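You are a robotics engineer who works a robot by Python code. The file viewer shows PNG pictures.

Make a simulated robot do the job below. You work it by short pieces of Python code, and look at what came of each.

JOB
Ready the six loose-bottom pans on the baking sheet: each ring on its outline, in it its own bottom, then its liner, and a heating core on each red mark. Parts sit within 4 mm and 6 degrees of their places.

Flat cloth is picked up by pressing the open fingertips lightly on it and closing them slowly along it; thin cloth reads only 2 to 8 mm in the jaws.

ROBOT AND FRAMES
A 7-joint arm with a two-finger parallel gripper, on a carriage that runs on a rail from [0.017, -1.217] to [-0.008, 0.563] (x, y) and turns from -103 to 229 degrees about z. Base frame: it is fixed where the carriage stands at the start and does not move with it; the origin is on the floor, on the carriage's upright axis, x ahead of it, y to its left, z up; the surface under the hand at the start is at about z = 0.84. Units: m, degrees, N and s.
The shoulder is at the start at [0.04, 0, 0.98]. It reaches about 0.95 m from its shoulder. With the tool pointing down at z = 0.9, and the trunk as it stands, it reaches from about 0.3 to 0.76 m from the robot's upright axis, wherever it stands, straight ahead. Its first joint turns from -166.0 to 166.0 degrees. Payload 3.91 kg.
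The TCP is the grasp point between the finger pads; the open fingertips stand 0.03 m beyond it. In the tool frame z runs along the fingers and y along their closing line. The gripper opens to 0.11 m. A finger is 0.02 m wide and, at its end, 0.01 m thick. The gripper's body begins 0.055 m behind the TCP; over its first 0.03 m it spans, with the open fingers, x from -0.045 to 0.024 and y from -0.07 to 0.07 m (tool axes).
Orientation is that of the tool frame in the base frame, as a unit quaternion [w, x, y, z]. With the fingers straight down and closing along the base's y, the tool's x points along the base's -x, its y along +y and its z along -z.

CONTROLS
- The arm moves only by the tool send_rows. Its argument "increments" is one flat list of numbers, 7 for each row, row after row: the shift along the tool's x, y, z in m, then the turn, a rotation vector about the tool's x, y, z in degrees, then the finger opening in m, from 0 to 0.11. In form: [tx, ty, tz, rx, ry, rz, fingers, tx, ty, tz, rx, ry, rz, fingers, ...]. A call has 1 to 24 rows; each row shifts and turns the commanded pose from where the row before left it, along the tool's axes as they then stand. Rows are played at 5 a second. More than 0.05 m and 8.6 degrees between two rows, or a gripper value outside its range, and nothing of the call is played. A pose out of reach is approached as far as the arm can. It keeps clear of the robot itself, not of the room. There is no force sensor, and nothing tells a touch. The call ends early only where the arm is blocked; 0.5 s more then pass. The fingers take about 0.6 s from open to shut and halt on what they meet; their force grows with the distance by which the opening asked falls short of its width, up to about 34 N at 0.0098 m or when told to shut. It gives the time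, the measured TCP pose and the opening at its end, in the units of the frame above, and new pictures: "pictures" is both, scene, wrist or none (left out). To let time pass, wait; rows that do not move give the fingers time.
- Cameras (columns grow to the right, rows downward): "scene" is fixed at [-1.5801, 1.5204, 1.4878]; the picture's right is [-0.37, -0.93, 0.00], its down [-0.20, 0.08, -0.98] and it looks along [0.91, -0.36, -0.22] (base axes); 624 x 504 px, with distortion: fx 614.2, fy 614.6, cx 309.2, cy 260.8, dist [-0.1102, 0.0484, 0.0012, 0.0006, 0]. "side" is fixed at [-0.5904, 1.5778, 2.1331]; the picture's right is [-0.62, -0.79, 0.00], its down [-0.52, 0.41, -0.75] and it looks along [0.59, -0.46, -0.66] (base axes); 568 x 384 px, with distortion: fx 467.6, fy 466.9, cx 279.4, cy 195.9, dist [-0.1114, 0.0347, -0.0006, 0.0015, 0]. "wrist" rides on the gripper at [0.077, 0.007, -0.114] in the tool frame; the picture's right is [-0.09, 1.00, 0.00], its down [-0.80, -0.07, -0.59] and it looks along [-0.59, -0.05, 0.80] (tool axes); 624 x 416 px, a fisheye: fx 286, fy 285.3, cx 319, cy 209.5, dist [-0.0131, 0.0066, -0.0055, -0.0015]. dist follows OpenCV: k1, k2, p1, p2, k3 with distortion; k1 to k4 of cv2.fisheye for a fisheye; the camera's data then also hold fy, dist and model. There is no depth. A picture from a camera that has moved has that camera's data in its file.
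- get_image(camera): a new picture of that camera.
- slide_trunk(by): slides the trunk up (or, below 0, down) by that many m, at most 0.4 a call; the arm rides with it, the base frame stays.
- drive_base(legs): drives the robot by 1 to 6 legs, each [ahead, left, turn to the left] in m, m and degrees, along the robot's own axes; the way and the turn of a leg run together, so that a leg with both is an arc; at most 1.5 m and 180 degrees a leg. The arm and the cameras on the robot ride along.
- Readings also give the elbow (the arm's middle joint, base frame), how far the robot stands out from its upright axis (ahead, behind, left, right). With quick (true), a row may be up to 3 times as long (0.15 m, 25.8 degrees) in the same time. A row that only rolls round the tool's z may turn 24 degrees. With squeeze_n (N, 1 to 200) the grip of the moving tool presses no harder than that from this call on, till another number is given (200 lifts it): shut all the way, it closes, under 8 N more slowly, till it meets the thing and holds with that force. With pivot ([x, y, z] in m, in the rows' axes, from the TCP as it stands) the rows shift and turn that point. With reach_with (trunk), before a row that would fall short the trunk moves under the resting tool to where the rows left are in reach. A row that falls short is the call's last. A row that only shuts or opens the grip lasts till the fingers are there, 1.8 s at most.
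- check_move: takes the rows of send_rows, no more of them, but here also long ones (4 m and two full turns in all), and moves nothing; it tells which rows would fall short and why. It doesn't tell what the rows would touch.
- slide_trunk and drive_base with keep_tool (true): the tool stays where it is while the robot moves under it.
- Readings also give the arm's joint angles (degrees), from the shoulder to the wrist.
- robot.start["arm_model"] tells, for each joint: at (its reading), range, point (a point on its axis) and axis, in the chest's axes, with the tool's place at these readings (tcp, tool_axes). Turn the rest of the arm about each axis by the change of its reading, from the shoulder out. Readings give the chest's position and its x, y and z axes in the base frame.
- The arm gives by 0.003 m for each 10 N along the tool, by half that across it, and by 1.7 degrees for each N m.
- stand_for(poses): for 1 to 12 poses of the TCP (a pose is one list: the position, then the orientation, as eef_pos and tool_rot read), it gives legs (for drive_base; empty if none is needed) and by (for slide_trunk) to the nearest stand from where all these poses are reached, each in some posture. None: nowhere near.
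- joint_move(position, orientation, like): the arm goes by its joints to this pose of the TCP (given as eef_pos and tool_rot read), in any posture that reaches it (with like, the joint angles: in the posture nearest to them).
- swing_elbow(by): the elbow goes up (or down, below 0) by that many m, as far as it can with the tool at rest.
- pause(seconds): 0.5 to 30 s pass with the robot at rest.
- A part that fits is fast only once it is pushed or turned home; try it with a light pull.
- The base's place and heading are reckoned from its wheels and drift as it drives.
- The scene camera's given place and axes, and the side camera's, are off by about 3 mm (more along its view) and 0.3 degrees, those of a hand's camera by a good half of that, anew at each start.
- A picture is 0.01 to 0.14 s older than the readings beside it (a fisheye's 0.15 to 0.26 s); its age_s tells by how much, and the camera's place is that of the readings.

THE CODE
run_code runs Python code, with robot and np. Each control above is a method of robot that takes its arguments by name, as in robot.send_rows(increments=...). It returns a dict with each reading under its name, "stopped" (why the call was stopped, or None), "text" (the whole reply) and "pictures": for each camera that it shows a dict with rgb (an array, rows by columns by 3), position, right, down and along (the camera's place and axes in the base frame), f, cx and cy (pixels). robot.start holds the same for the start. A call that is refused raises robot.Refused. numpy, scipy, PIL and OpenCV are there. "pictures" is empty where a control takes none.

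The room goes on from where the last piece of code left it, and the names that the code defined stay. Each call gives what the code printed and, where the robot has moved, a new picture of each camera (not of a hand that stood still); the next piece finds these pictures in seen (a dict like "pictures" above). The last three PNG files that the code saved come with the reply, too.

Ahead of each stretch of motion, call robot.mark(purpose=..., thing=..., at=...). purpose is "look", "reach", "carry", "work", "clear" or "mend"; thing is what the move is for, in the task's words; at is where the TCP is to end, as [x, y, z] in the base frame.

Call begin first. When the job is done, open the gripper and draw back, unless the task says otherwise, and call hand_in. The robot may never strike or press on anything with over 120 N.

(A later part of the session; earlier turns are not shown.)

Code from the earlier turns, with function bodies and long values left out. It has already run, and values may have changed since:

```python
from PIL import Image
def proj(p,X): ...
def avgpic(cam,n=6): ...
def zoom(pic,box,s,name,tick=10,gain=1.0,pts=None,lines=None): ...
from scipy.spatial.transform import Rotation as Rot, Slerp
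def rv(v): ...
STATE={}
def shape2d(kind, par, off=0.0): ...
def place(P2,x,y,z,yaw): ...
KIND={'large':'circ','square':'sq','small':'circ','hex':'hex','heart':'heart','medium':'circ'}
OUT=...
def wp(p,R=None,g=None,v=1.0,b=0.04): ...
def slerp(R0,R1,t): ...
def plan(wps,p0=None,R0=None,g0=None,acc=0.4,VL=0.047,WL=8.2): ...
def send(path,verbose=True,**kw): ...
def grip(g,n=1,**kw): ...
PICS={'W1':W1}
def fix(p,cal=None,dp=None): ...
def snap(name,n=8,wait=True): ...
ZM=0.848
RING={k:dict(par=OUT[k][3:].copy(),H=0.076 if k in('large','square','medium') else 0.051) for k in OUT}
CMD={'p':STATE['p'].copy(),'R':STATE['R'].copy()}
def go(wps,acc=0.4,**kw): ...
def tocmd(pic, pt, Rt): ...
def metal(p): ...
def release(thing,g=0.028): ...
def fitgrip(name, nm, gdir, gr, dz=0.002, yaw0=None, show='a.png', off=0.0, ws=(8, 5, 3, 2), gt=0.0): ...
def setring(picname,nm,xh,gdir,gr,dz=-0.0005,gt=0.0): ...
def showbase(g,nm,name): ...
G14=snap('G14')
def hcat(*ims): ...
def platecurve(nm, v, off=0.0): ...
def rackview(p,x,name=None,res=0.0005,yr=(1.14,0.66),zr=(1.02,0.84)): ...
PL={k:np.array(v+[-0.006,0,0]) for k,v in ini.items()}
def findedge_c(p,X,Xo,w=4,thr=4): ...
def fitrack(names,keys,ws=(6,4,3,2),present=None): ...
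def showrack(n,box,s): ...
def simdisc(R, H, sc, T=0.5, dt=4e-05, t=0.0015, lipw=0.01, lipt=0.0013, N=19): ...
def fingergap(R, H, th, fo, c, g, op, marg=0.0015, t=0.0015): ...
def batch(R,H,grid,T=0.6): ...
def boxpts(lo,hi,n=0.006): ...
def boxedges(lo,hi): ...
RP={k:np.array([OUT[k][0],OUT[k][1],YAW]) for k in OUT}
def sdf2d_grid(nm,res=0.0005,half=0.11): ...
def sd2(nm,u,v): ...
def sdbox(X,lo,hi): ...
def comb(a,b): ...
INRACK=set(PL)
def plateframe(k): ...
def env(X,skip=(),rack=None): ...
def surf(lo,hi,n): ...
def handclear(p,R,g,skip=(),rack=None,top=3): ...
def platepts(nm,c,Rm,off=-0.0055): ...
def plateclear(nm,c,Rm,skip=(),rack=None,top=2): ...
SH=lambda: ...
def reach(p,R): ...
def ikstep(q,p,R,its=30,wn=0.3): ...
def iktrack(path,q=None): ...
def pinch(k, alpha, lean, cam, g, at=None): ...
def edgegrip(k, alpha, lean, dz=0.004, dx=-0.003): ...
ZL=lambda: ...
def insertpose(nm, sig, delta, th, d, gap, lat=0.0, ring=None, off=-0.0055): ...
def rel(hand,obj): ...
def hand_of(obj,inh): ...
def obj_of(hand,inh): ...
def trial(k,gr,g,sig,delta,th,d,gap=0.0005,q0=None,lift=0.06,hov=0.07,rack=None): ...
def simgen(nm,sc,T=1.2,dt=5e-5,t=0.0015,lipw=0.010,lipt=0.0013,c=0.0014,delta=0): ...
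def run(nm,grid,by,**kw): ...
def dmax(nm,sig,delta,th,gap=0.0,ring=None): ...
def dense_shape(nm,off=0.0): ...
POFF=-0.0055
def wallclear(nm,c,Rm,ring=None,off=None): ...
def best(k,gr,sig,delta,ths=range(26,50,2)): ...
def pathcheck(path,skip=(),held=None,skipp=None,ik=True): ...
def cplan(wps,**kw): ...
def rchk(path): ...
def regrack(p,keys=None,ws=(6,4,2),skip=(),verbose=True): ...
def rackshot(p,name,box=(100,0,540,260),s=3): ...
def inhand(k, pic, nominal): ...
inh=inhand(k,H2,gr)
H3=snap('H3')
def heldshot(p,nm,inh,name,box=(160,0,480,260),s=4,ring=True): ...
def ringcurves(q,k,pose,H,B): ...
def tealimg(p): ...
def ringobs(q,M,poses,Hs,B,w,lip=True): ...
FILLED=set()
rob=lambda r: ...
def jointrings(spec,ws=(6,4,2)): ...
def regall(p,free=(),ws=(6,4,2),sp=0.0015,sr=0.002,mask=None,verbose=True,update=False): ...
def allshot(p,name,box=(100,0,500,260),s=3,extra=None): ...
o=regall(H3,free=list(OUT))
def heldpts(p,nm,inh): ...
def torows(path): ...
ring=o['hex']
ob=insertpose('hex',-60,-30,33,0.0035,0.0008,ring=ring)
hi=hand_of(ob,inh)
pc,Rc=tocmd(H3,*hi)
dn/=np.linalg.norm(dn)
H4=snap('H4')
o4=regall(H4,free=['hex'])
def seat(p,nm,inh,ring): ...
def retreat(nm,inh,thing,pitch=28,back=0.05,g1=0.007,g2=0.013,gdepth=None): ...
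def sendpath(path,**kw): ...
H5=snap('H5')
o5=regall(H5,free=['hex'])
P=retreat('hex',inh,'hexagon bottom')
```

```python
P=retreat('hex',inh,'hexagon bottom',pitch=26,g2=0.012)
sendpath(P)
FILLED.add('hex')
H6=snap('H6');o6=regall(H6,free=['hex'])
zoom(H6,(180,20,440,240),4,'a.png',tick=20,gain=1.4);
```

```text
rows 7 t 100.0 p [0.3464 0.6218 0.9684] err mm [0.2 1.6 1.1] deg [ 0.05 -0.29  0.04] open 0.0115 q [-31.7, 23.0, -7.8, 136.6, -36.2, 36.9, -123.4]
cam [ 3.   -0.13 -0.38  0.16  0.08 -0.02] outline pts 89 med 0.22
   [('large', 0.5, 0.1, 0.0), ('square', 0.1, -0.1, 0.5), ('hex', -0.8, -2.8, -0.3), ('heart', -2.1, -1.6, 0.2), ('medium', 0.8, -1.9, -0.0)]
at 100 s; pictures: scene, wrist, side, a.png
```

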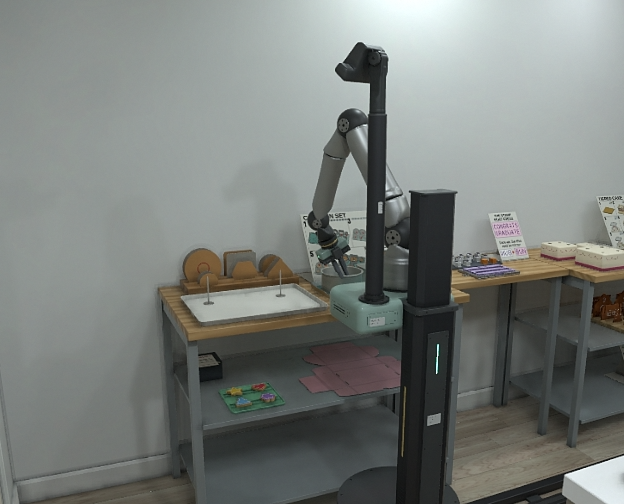

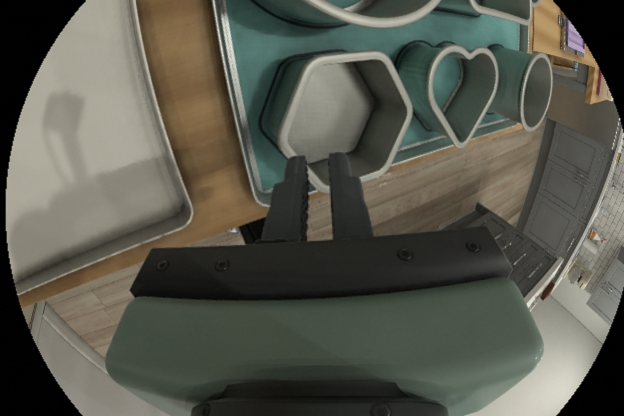

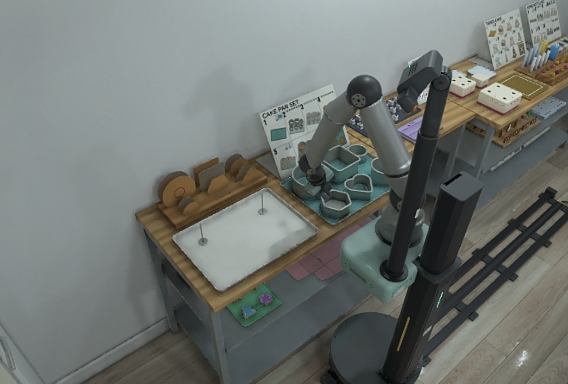

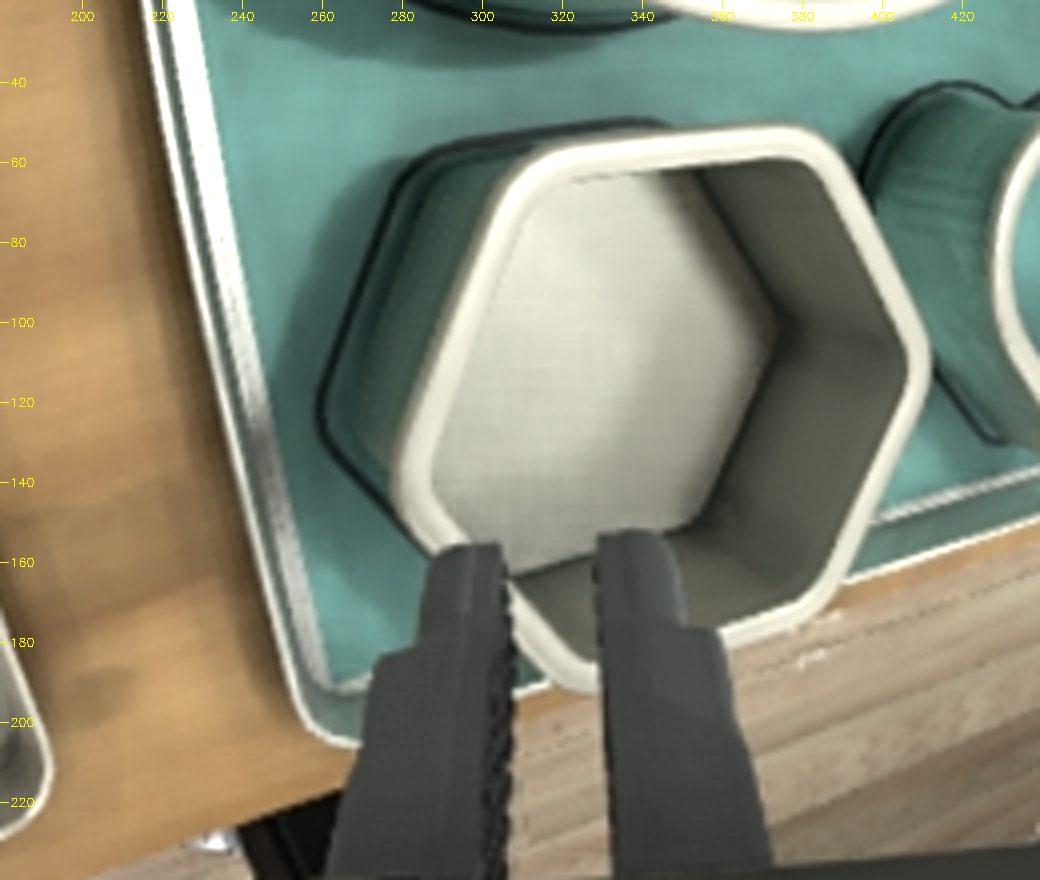

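```python
RP['hex']=o6['hex'].copy()
def floorshot(p,nm,z,name,ring=None,s=None,gain=1.5):
    q=fix(p);x,y,a=(p['rings'][nm] if 'rings' in p else RP[nm]) if ring is None else ring
    X=place(shape2d(KIND[nm],RING[nm]['par'],-0.005)[0],x,y,ZM+z,a);T=place(shape2d(KIND[nm],RING[nm]['par'],0.003)[0],x,y,ZM+RING[nm]['H'],a)
    uv=proj(q,np.vstack([X,T]));lo=np.clip(uv.min(0)-8,0,None).astype(int);hi=np.minimum(uv.max(0)+8,[624,260]).astype(int)
    return zoom(q,(*lo,*hi),s or max(2,int(620/max(hi-lo))),name,tick=20,gain=gain,pts=proj(q,X[::2]))
floorshot(H6,'hex',0.0035,'a.png')
k=('square','B')
for a,l,at in((22,4,[-0.0625,0.0]),(15,8,[-0.0625,0.0]),(25,2,[-0.0625,0.01])):
  for cam in (1,-1):
    gr=pinch(k,a,l,cam,0.011,at=at);print(a,l,cam,'reach %.3f %.3f'%(reach(*gr),reach(gr[0]+[0,0,0.04],gr[1])),handclear(*gr,0.018,skip=(k,)))
gr0=pinch(k,22,0,1,0.011,at=[-0.0625,0.0])
for sig in(90,0): trial(k,gr0,0.008,sig,0,39,0.012)
```

```text
22 4 1 reach 0.740 0.743 [(19.0, ('square', 'L'), 'finger'), (24.1, ('hex', 'L'), 'finger'), (48.4, 'wall', 'body')]
22 4 -1 reach 0.740 0.743 [(19.0, ('square', 'L'), 'finger'), (24.1, ('hex', 'L'), 'finger'), (48.2, 'wall', 'body')]
15 8 1 reach 0.734 0.737 [(18.8, ('square', 'L'), 'finger'), (24.2, ('hex', 'L'), 'finger'), (54.3, 'wall', 'body')]
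15 8 -1 reach 0.734 0.737 [(18.8, ('square', 'L'), 'finger'), (24.2, ('hex', 'L'), 'finger'), (54.1, 'wall', 'body')]
25 2 1 reach 0.742 0.745 [(19.2, ('square', 'L'), 'finger'), (24.1, ('hex', 'L'), 'finger'), (45.4, 'wall', 'body')]
25 2 -1 reach 0.742 0.745 [(19.2, ('square', 'L'), 'finger'), (24.1, ('hex', 'L'), 'finger'), (45.2, 'wall', 'body')]
('square', 'B') sig 90 th 39 tool az 64 el 36 rows 16 18 err 12.9 1666.3 reach 0.57 q [-164.   90.   42.    2.   51.   64.  172.] marg [ 0. 34.  0.  0.] [(2.1, 'ring square', 'finger'), (27.0, 'ring small', 'body')] (0.93, 3.0)
('square', 'B') sig 0 th 39 tool az -26 el 36 rows 16 27 err 12.9 1449.6 reach 0.32 q [ 164.   79.  -64.    2.  -51.  115. -172.] marg [ 0. 47.  0.  0.] [(2.1, 'ring square', 'finger'), (24.3, 'ring heart', 'body')] (0.93, 3.0)
at 100 s; pictures: a.png
```

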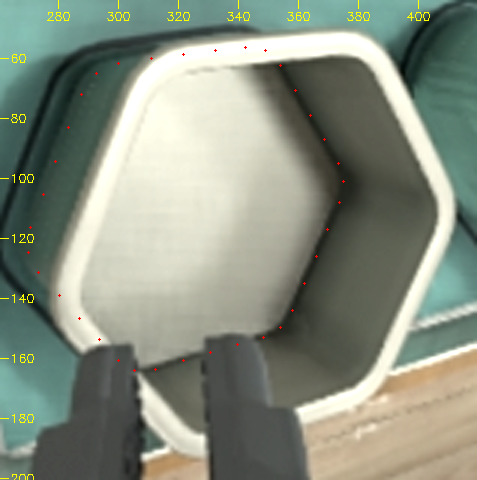

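```python
def carrypath(p,R,up,hi,hov,g=0,out=0.04,high=0.12,via=None,f=0.08,over=0.12):
    w=[wp(p+up*out,R,g,v=0.5,b=0.005),wp(p+up*high if via is None else via,slerp(R,hi[1],f),g,b=0.05),wp(hi[0]+[0,0,max(over,hov+0.03)],hi[1],g,b=0.05),wp(hi[0]+[0,0,hov],hi[1],g,v=0.7)]
    return w
at=[-0.0625,0.028]
gr=pinch(k,18,6,1,0.011,at=at);gr0=pinch(k,18,0,1,0.011,at=at);inh=rel(gr0,plateframe(k))
print('reach %.3f %.3f'%(reach(*gr),reach(gr[0]+[0,0,0.04],gr[1])),handclear(*gr,0.018,skip=(k,)))
best(k,gr0,90,0,range(36,50,1))
ob=insertpose('square',90,0,41,0.013,0.0);hi=hand_of(ob,inh)
w1=[wp(CMD['p']+[0.02,0.02,0.05],slerp(CMD['R'],gr[1],0.1),0.018,b=0.05),wp(gr[0]-0.075*gr[1][:,2],gr[1],0.018,b=0.04),wp(gr[0]-0.035*gr[1][:,2],gr[1],0.018,v=0.7)]
P1=cplan(w1);pathcheck(P1,skip=(k,))
up=np.array([0,0,1.])
w2=carrypath(gr[0],gr[1],up,hi,0.09,via=gr[0]+[-0.025,-0.01,0.135],over=0.15)
P2=plan(w2,p0=gr[0],R0=gr[1],g0=0);pathcheck(P2,skip=(k,),held=('square',inh),skipp=(k,'rack'))
print(rchk(P1+P2));Q,E=iktrack(P1+P2);print(Q[[len(P1)-2,-1]].round(),E.max())
```

```text
reach 0.729 0.732 [(18.9, ('square', 'L'), 'finger'), (25.7, ('hex', 'L'), 'finger'), (50.9, 'wall', 'body')]
('square', 'B') sig 90 delta 0 th 37 slack -13.0..13.0 low pt from wall 0.7 reach 0.571 [(1.4, 'ring square', 'finger'), (23.3, 'ring medium', 'body'), (26.2, 'ring small', 'body')]
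rows 15 max reach 0.726 min 0.345 hand [(('square', 'L'), 31.2, 14, 'finger'), ('card', 51.1, 11, 'body'), (('hex', 'L'), 53.0, 14, 'finger'), ('wall', 54.0, 14, 'body')]
rows 18 max reach 0.732 min 0.549 hand [(('square', 'L'), 28.3, 0, 'finger'), (('hex', 'L'), 43.2, 0, 'finger'), ('wall', 50.9, 0, 'body'), ('card', 60.0, 6, 'body')] plate [('ring square', 15.7, 17), (('large', 'L'), 21.2, 0), ('table', 21.3, 0), (('medium', 'L'), 23.5, 0)]
every row is in reach
[[-17.  66.  -3.  37.  19.  68. -79.]
 [ 38.  43. -10.  95.  54.  79. -68.]] 0.00017153852793944853
at 100 s; pictures: scene, wrist, side
```

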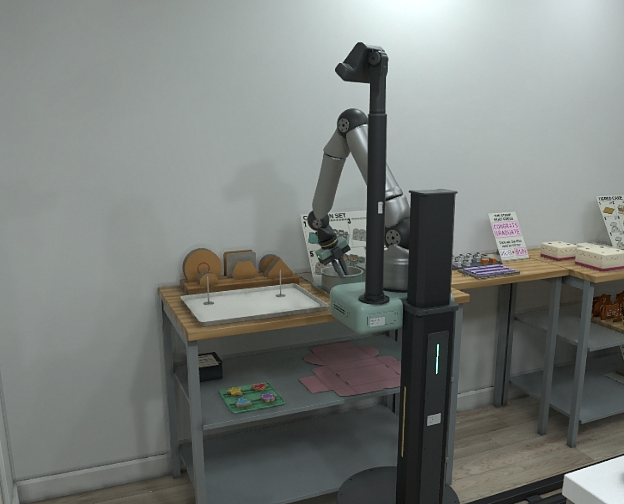

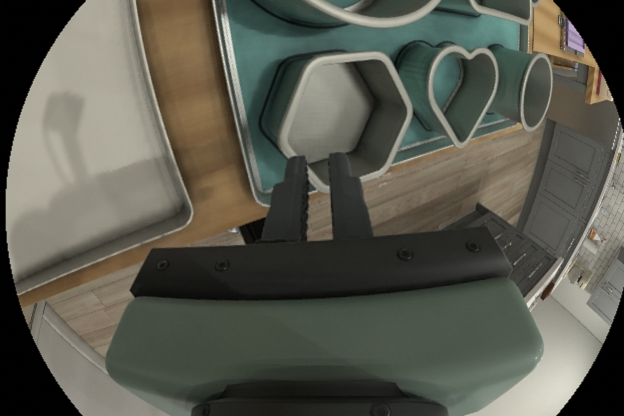

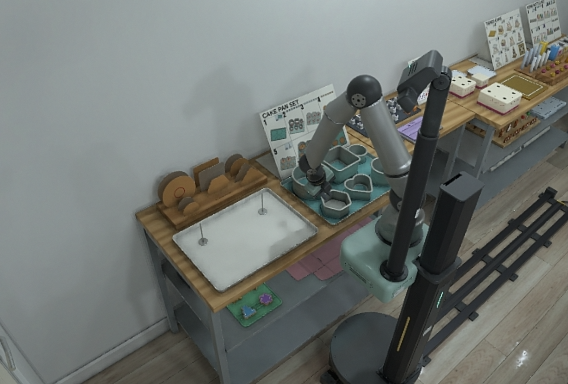

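```python
robot.mark(purpose='reach',thing='square bottom',at=list(gr[0]))
go(w1)
H7=snap('H7');regrack(H7);rackshot(H7,'a.png',(120,0,480,260),3)
```

```text
rows 15 t 104.0 p [0.7411 0.832  1.0197] err mm [ 0.3 -2.5 -0.6] deg [0.12 0.22 0.16] open 0.018 q [-17.5, 66.1, -4.6, 37.2, 21.2, 68.0, -79.9]
regrack [ 0.29 -1.84 -2.39  0.01 -0.04 -0.37] 62 med 0.36
at 105 s; pictures: scene, wrist, side, a.png
```

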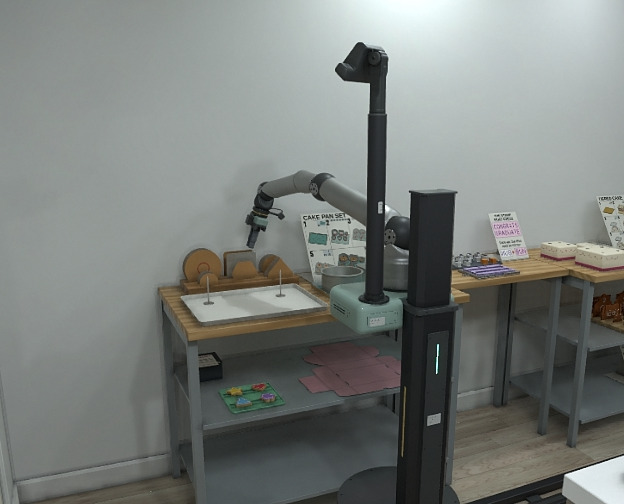

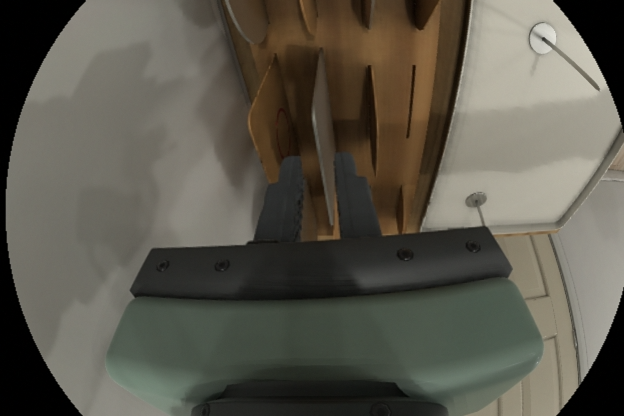

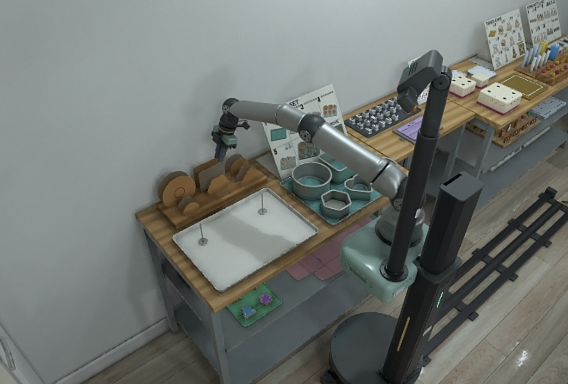

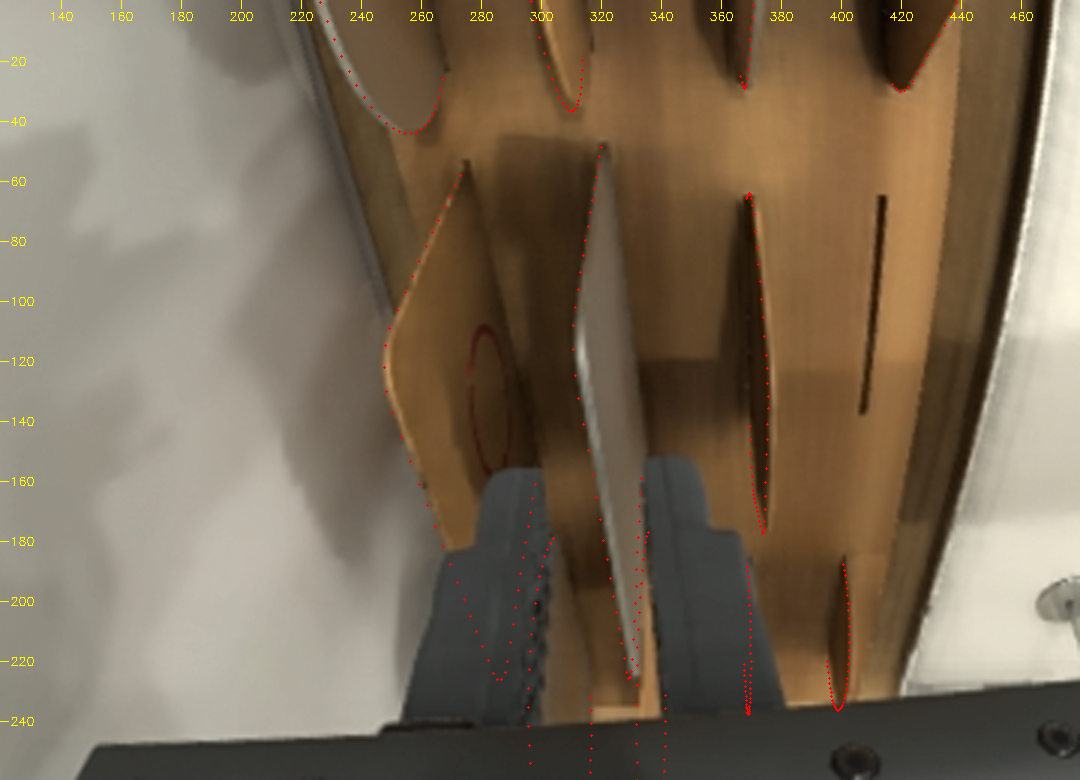

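```python
PL[k][0]-=0.001
gr=pinch(k,18,6,1,0.011,at=at);gr0=pinch(k,18,0,1,0.011,at=at)
pc,Rc=tocmd(H7,*gr);print(pc-CMD['p'])
go([wp(pc,Rc,0.014,v=0.45)])
grip(0.0)
H8=snap('H8');regrack(H8,skip=(k,))
q=fix(H8);a=rel((q['t'],q['R']),plateframe(k));print(a[0],np.degrees(Rot.from_matrix(a[1]@rel(gr,plateframe(k))[1].T).as_rotvec()),rel(gr,plateframe(k))[0])
rackshot(H8,'a.png',(220,0,440,260),3)
```

```text
[ 0.0027  0.0143 -0.0318]
rows 3 t 105.7 p [0.7427 0.8484 0.9882] err mm [-0.9  0.2 -0.2] deg [-0.21  0.02 -0.15] open 0.0137 q [-18.6, 69.8, -4.4, 35.0, 20.9, 66.1, -79.0]
grip 0.0 -> 0.0016 t 106.4 p [0.7407 0.8477 0.988 ] None
regrack [ 1.3  -2.52 -0.99 -0.07 -0.08 -0.21] 51 med 0.33
[-0.006   0.0023  0.0861] [ 0.7621 -0.2761  0.788 ] [-0.0073  0.0065  0.0868]
at 107 s; pictures: scene, wrist, side, a.png
```

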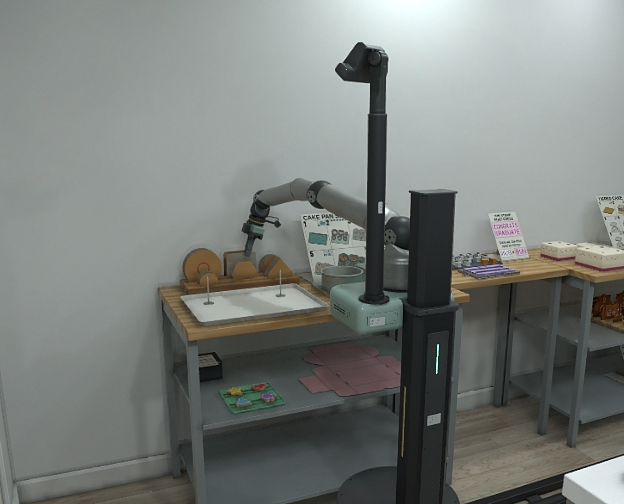

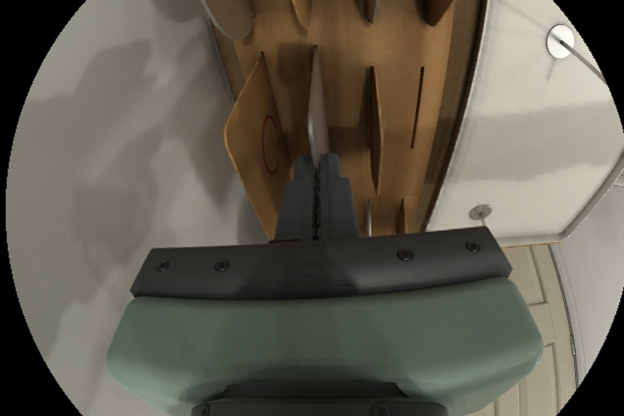

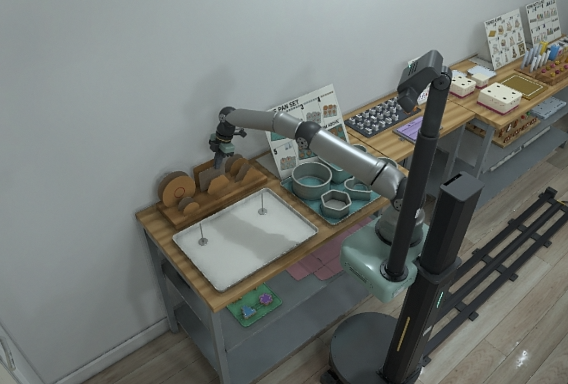

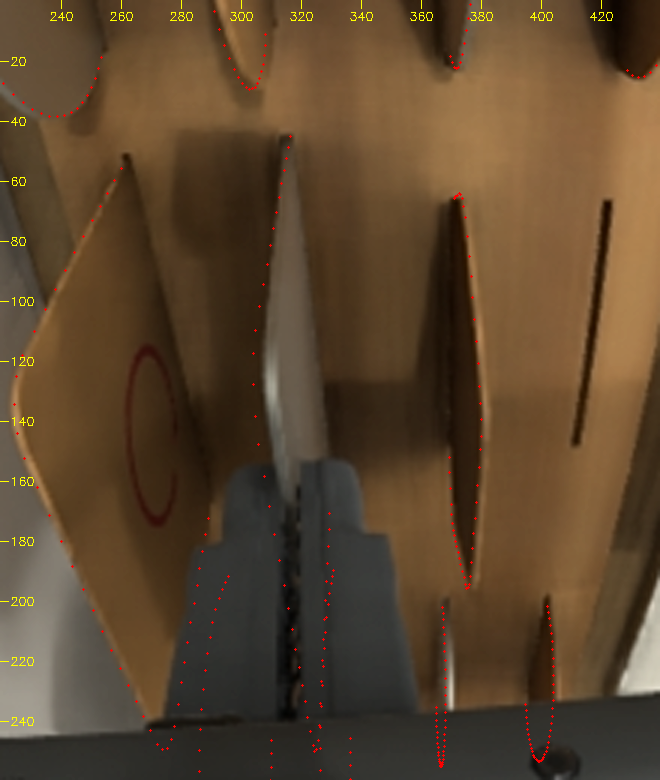

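```python
def inhand2(k,pic,gr,gr0):
    # offset of the hand from the planned grip, taken in the plate's plane, applied to the aligned grip
    q=fix(pic);c,Rm=plateframe(k);tip=q['t']+q['R']@[0,0,0.025];tip0=gr[0]+gr[1]@[0,0,0.025];e=tip-tip0;e-=Rm[:,2]*(e@Rm[:,2])
    sp=Rot.from_matrix(q['R']@gr[1].T).as_rotvec()@Rm[:,2];R=rv(Rm[:,2]*sp)@gr0[1];t=gr0[0]+gr0[1]@[0,0,0.025]+e-R@[0,0,0.025]
    print('grip offset mm',(e*1e3).round(1),'spin %.2f'%np.degrees(sp));return rel((t,R),(c,Rm))
inh=inhand2(k,H8,gr,gr0);INRACK.discard(k);print(inh[0])
ob=insertpose('square',90,0,40,0.004,0.0);hi=hand_of(ob,inh)
p=CMD['p'];R=CMD['R']
w=carrypath(p,R,np.array([-0.15,0,1]),hi,0.09,via=p+[-0.03,-0.01,0.135],over=0.15)
P=cplan(w);pathcheck(P,held=('square',inh),skipp=('rack',))
robot.mark(purpose='carry',thing='square bottom',at=list(hi[0]))
go(w)
H9=snap('H9');o=regall(H9,free=['square']);seat(H9,'square',inh,o['square']) 
allshot(H9,'a.png',(140,0,420,240),4,heldpts(H9,'square',inh));
```

```text
grip offset mm [-0.   1.9 -0.4] spin 0.36
[-0.0061 -0.      0.0861]
rows 19 max reach 0.730 min 0.555 hand [(('square', 'L'), 31.0, 0, 'finger'), (('hex', 'L'), 40.8, 0, 'finger'), ('wall', 53.5, 0, 'body'), ('card', 61.0, 6, 'body')] plate [('ring square', 18.1, 18), (('large', 'L'), 18.4, 1), ('table', 22.3, 0), (('hex', 'L'), 24.0, 3)]
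rows 19 t 111.3 p [0.4885 0.3183 1.0264] err mm [-1.8  0.7  1.9] deg [ 0.19 -0.02  0.02] open 0.0012 q [33.9, 44.9, -16.3, 93.5, 56.8, 83.4, -69.8]
cam [-1.23 -1.35 -1.42 -0.13 -0.03  0.03] outline pts 74 med 0.28
   [('large', -0.1, -0.8, -0.0), ('square', -0.5, -0.2, 0.6), ('small', -0.7, 0.2, -0.0), ('medium', 0.9, -1.5, 0.0)]
tilt 40.2 d 4.0 lat 2.2 gap 88.8 wall,low (None, 10.5)
at 112 s; pictures: scene, wrist, side, a.png
```

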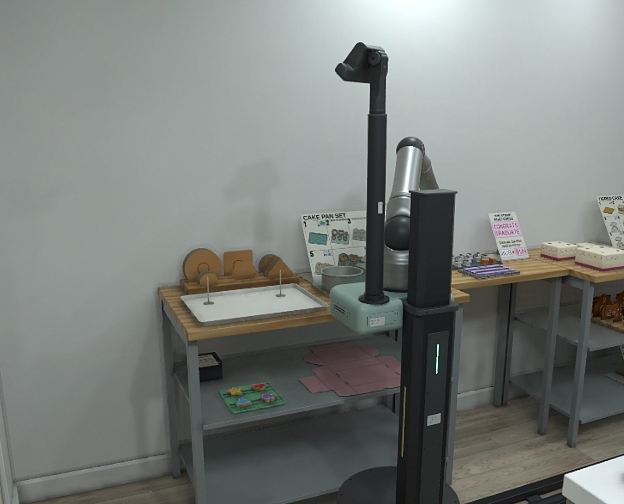

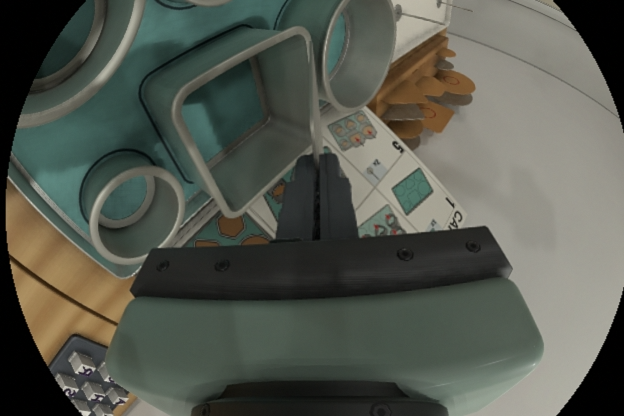

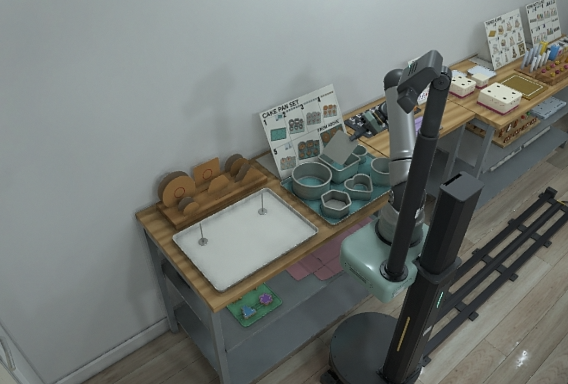

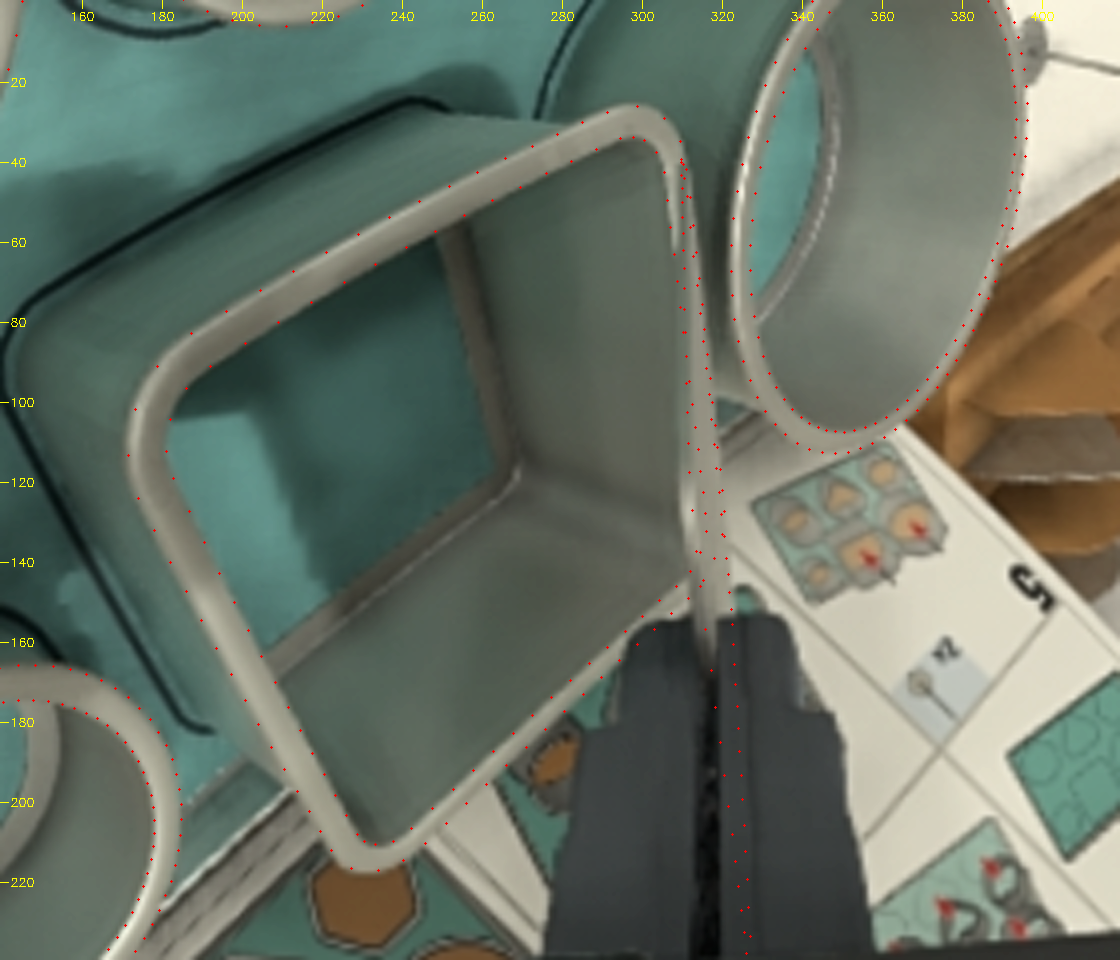

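```python
def tipcheck(p,nm,inh):
    uv=proj(fix(p),heldpts(p,nm,inh));return uv[uv[:,1].argmin()]
print(tipcheck(H9,'square',inh))
H9b=snap('H9b',16,wait=False)
a=zoom(H9b,(295,20,330,100),10,None,gain=1.3,tick=5);b=zoom(H9b,(298,100,333,180),10,None,gain=1.3,tick=5);c=zoom(H8,(295,30,330,110),10,None,gain=2,tick=5,pts=proj(fix(H8),platecurve('square',PL[k])[0]))
Image.fromarray(hcat(a,b,c)).save('a.png')
```

```text
[309.9773  39.3494]
at 112 s; pictures: a.png
```

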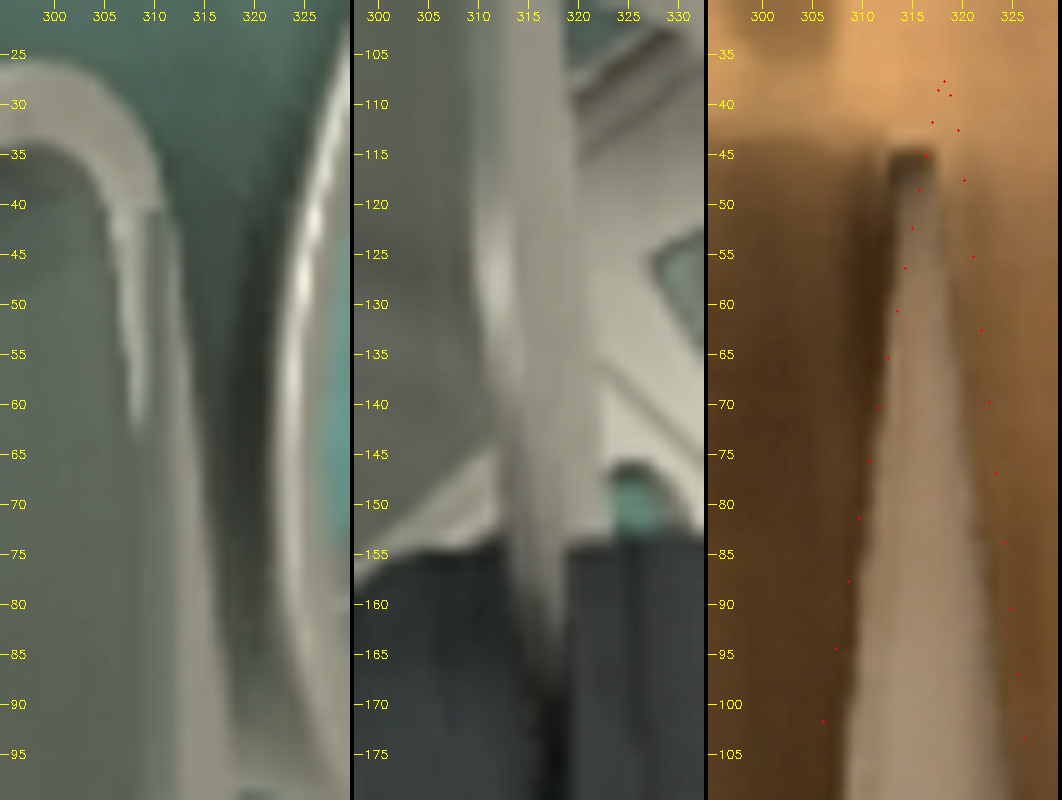

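```python
inh=(inh[0]+[-0.0005,0,0],inh[1])
RP['square']=o['square'].copy()
def stepto(pic,nm,inh,ring,sig,delta,th,d,gap,v=0.3,pre=None,g=0):
    ob=insertpose(nm,sig,delta,th,d,gap,ring=ring);pc,Rc=tocmd(pic,*hand_of(ob,inh));w=[]
    for dd,gg,vv in (pre or []):
        a,b=tocmd(pic,*hand_of(insertpose(nm,sig,delta,th,dd,gg,ring=ring),inh));w.append(wp(a,b,g,v=vv,b=0.004))
    return go(w+[wp(pc,Rc,g,v=v)])
stepto(H9,'square',inh,o['square'],90,0,40,0.004,0.075)
H10=snap('H10');o=regall(H10,free=['square']);seat(H10,'square',inh,o['square']);print(tipcheck(H10,'square',inh))
allshot(H10,'a.png',(160,10,400,230),4,heldpts(H10,'square',inh));
```

```text
rows 2 t 112.6 p [0.4918 0.3185 1.0114] err mm [0.  0.8 0.8] deg [-0.1   0.   -0.31] open 0.0012 q [34.2, 46.6, -15.9, 92.9, 57.1, 82.5, -70.6]
cam [-0.93 -2.12 -2.48 -0.15  0.07 -0.09] outline pts 69 med 0.27
   [('large', -0.2, -0.7, 0.0), ('square', -0.5, -0.3, 0.6), ('small', -0.7, 0.2, -0.0)]
tilt 40.1 d 2.7 lat -0.4 gap 75.0 wall,low (None, 12.6)
[310.0401  39.9507]
at 113 s; pictures: scene, wrist, side, a.png
```

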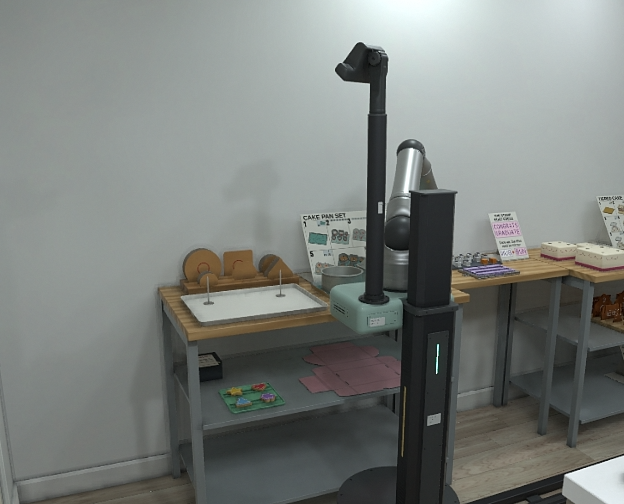

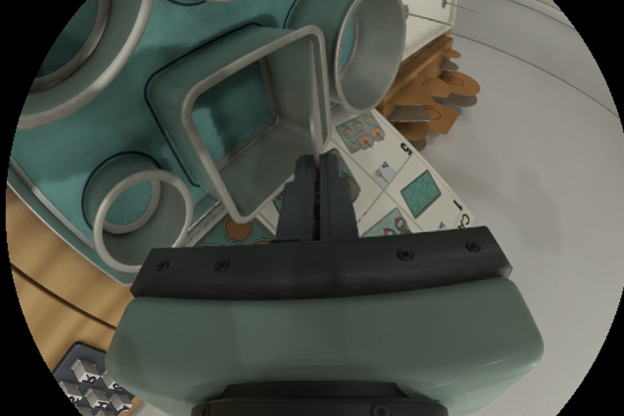

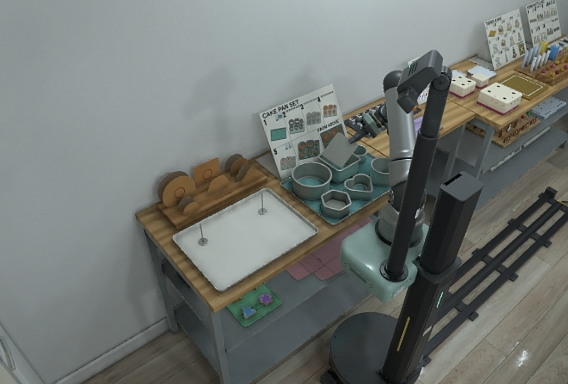

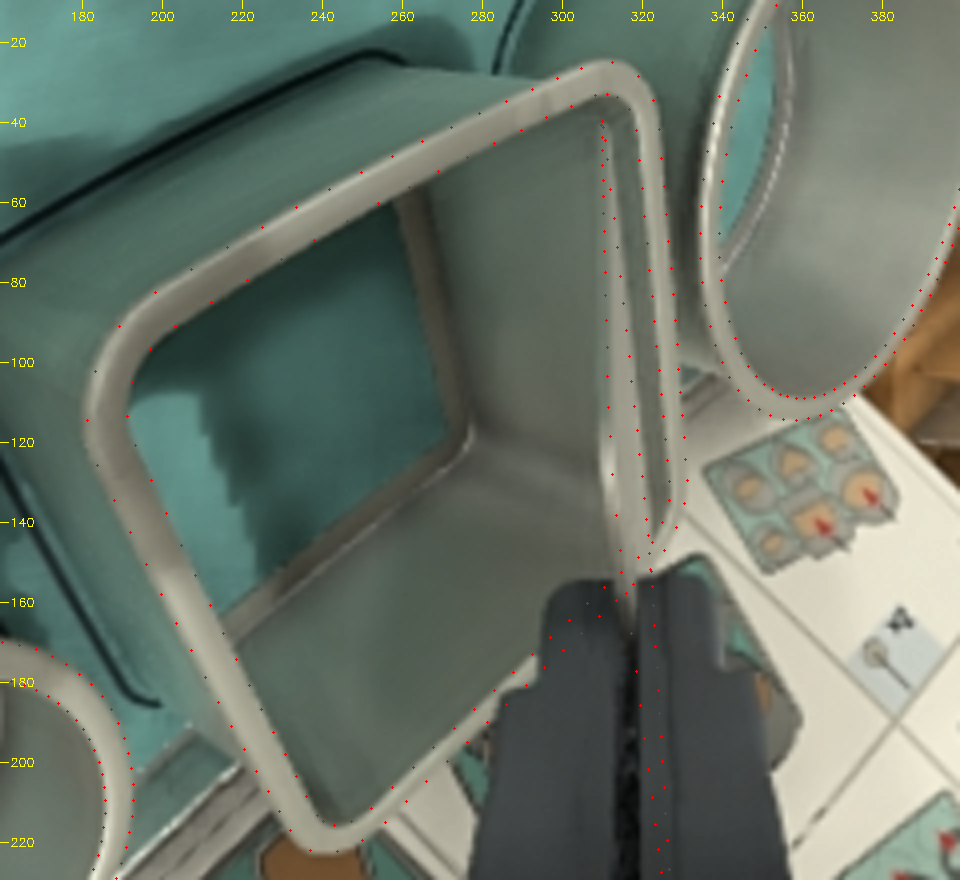

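```python
stepto(H10,'square',inh,o['square'],90,0,40,0.0115,0.0008,v=0.15,pre=[(0.005,0.055,0.2),(0.010,0.012,0.3)])
H11=snap('H11');o=regall(H11,free=['square']);seat(H11,'square',inh,o['square'])
allshot(H11,'a.png',(200,0,440,230),4,heldpts(H11,'square',inh));
P=retreat('square',inh,'square bottom',pitch=22,g2=0.012);print([handclear(w['p'],w['R'],w['g'],top=1) for w in P])
```

```text
rows 7 t 115.0 p [0.4908 0.3261 0.9368] err mm [-0.5 -0.4  0.5] deg [-0.26 -0.01  0.13] open 0.0012 q [34.9, 54.0, -13.5, 92.9, 59.1, 77.3, -76.2]
cam [-0.75 -1.85 -1.43 -0.04  0.05  0.05] outline pts 77 med 0.41
   [('large', -0.1, -0.8, -0.0), ('square', -0.8, -0.4, 0.5)]
tilt 40.1 d 12.9 lat -0.5 gap -0.2 wall,low (0.43, 2.4)
[[(9.9, 'ring square', 'finger')], [(8.8, 'ring square', 'finger')], [(10.6, 'ring square', 'finger')], [(11.2, 'ring square', 'finger')], [(14.3, 'ring square', 'finger')], [(14.8, 'ring square', 'finger')], [(24.8, 'ring square', 'finger')], [(33.4, 'ring square', 'finger')]]
at 115 s; pictures: scene, wrist, side, a.png
```

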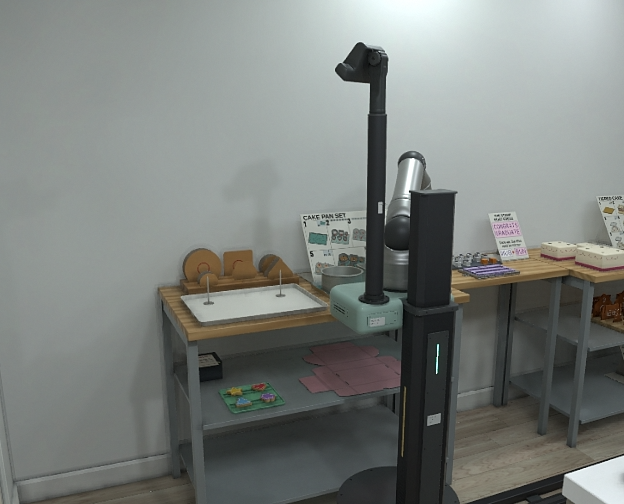

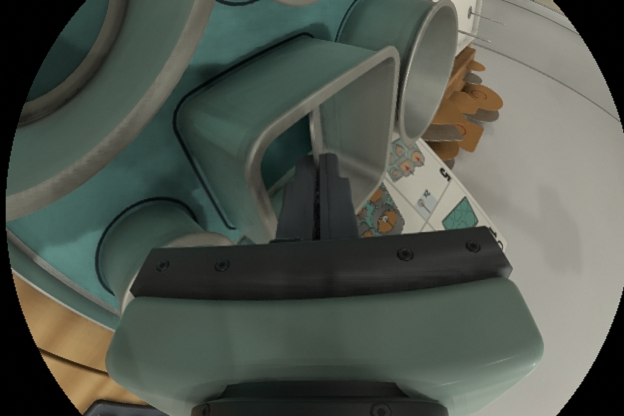

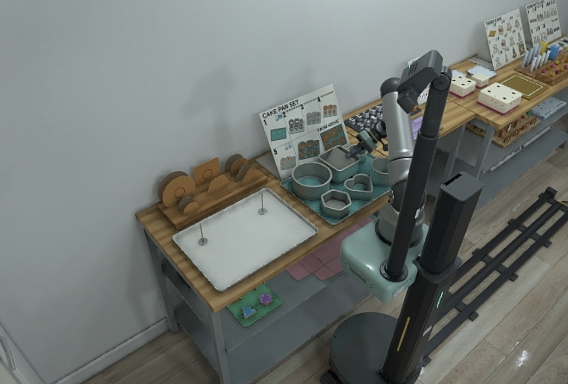

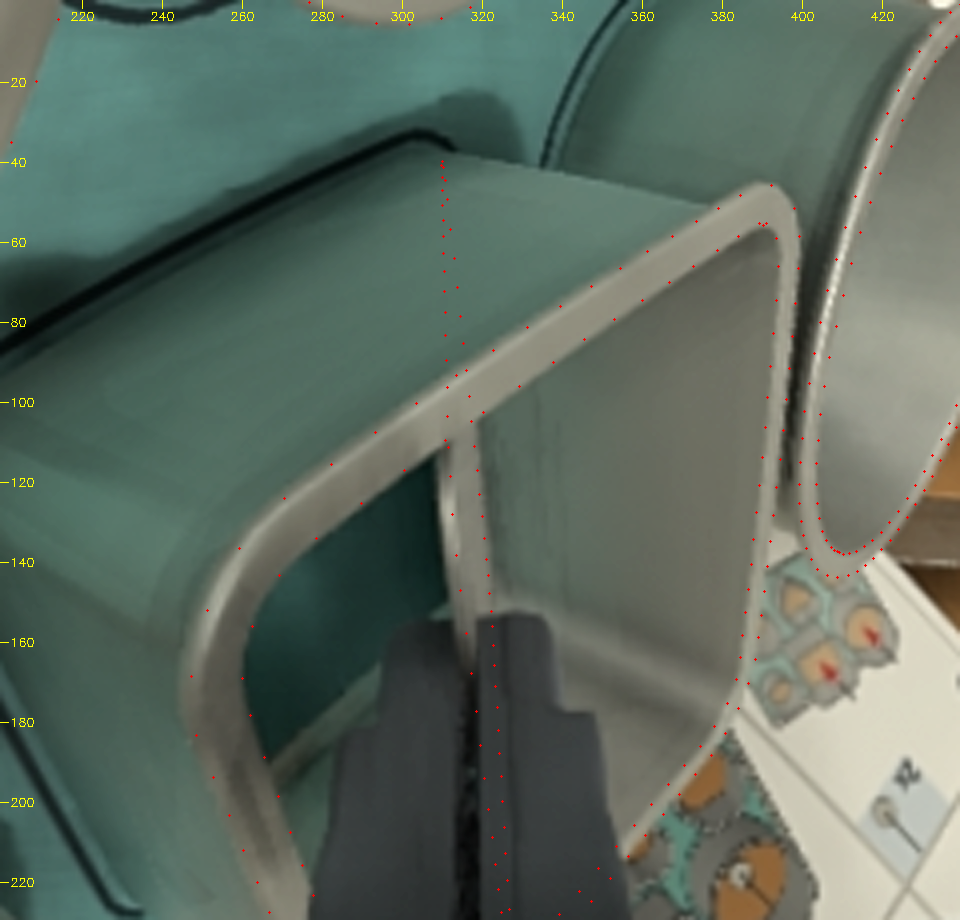

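```python
P=retreat('square',inh,'square bottom',pitch=22,g2=0.013,back=0.06)
sendpath(P)
FILLED.add('square')
H12=snap('H12');o=regall(H12,free=['square'])
floorshot(H12,'square',0.0035,'a.png');
```

```text
rows 7 t 117.3 p [0.4752 0.3096 0.9935] err mm [ 1.7 -1.3 -1.5] deg [ 0.31 -0.03  0.03] open 0.0087 q [24.4, 37.5, -22.3, 105.5, 53.4, 56.9, -77.8]
cam [-1.31 -1.18 -0.25 -0.18 -0.08 -0.04] outline pts 46 med 0.41
   [('large', -0.1, -0.4, -0.0), ('small', -1.0, 1.2, 0.0), ('medium', 0.9, -1.1, -0.0)]
at 118 s; pictures: scene, wrist, side, a.png
```

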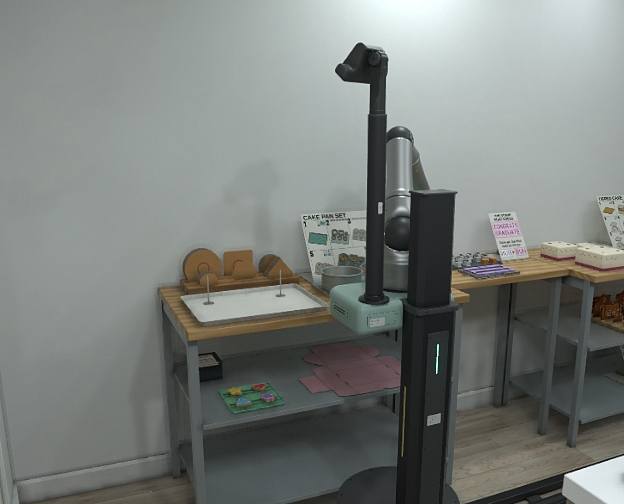

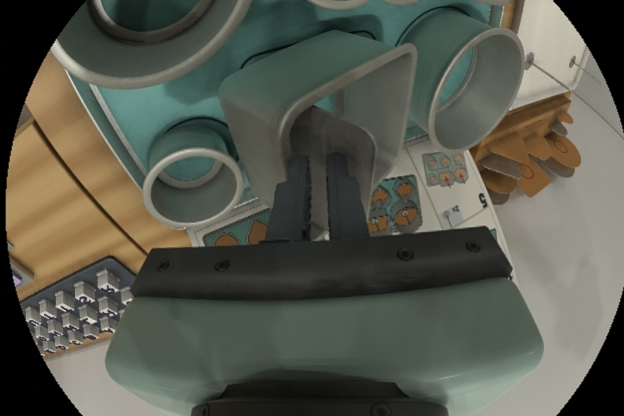

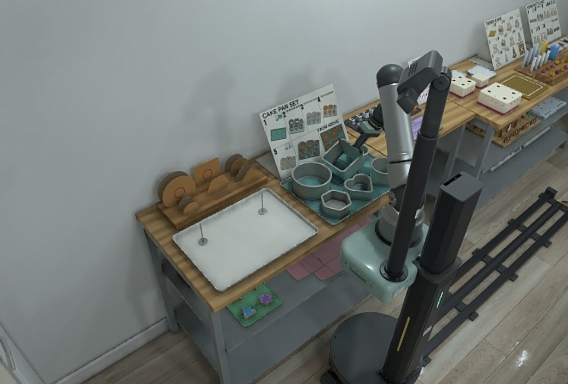

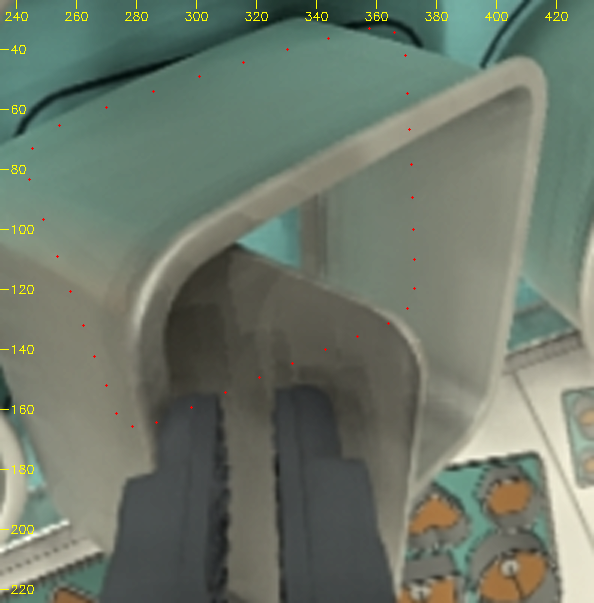

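```python
D2=avgpic('side',6);S2=avgpic('scene',4)
zoom(H12,(190,10,450,260),5,'a.png',tick=20,gain=1.6)
zoom(D2,(285,95,405,215),10,'b.png',gain=1.6)
print(STATE['r']['text'])
```

```text
time: 117.8
eef_pos: [0.4749, 0.3096, 0.9935]
tool_rot: [0.148, 0.017, 0.968, 0.204]
opening: 0.0088
joint angles: [24.5, 37.4, -22.2, 105.6, 53.5, 56.9, -77.9]
elbow: [0.2594, 0.4467, 1.4213]
trunk travel left (down, up): [-0.585, 0.005]
robot x, y, heading: [-0.008, 0.5616, 0.4]
stands out: [0.506, 0.209, 0.28, 1.991]
chest position: [-0.0074, 0.5642, 1.1393]
chest axes: [[1.0, 0.0095, -0.0001], [-0.0095, 1.0, 0.0], [0.0001, 0.0, 1.0]]
at 118 s; pictures: a.png, b.png
```

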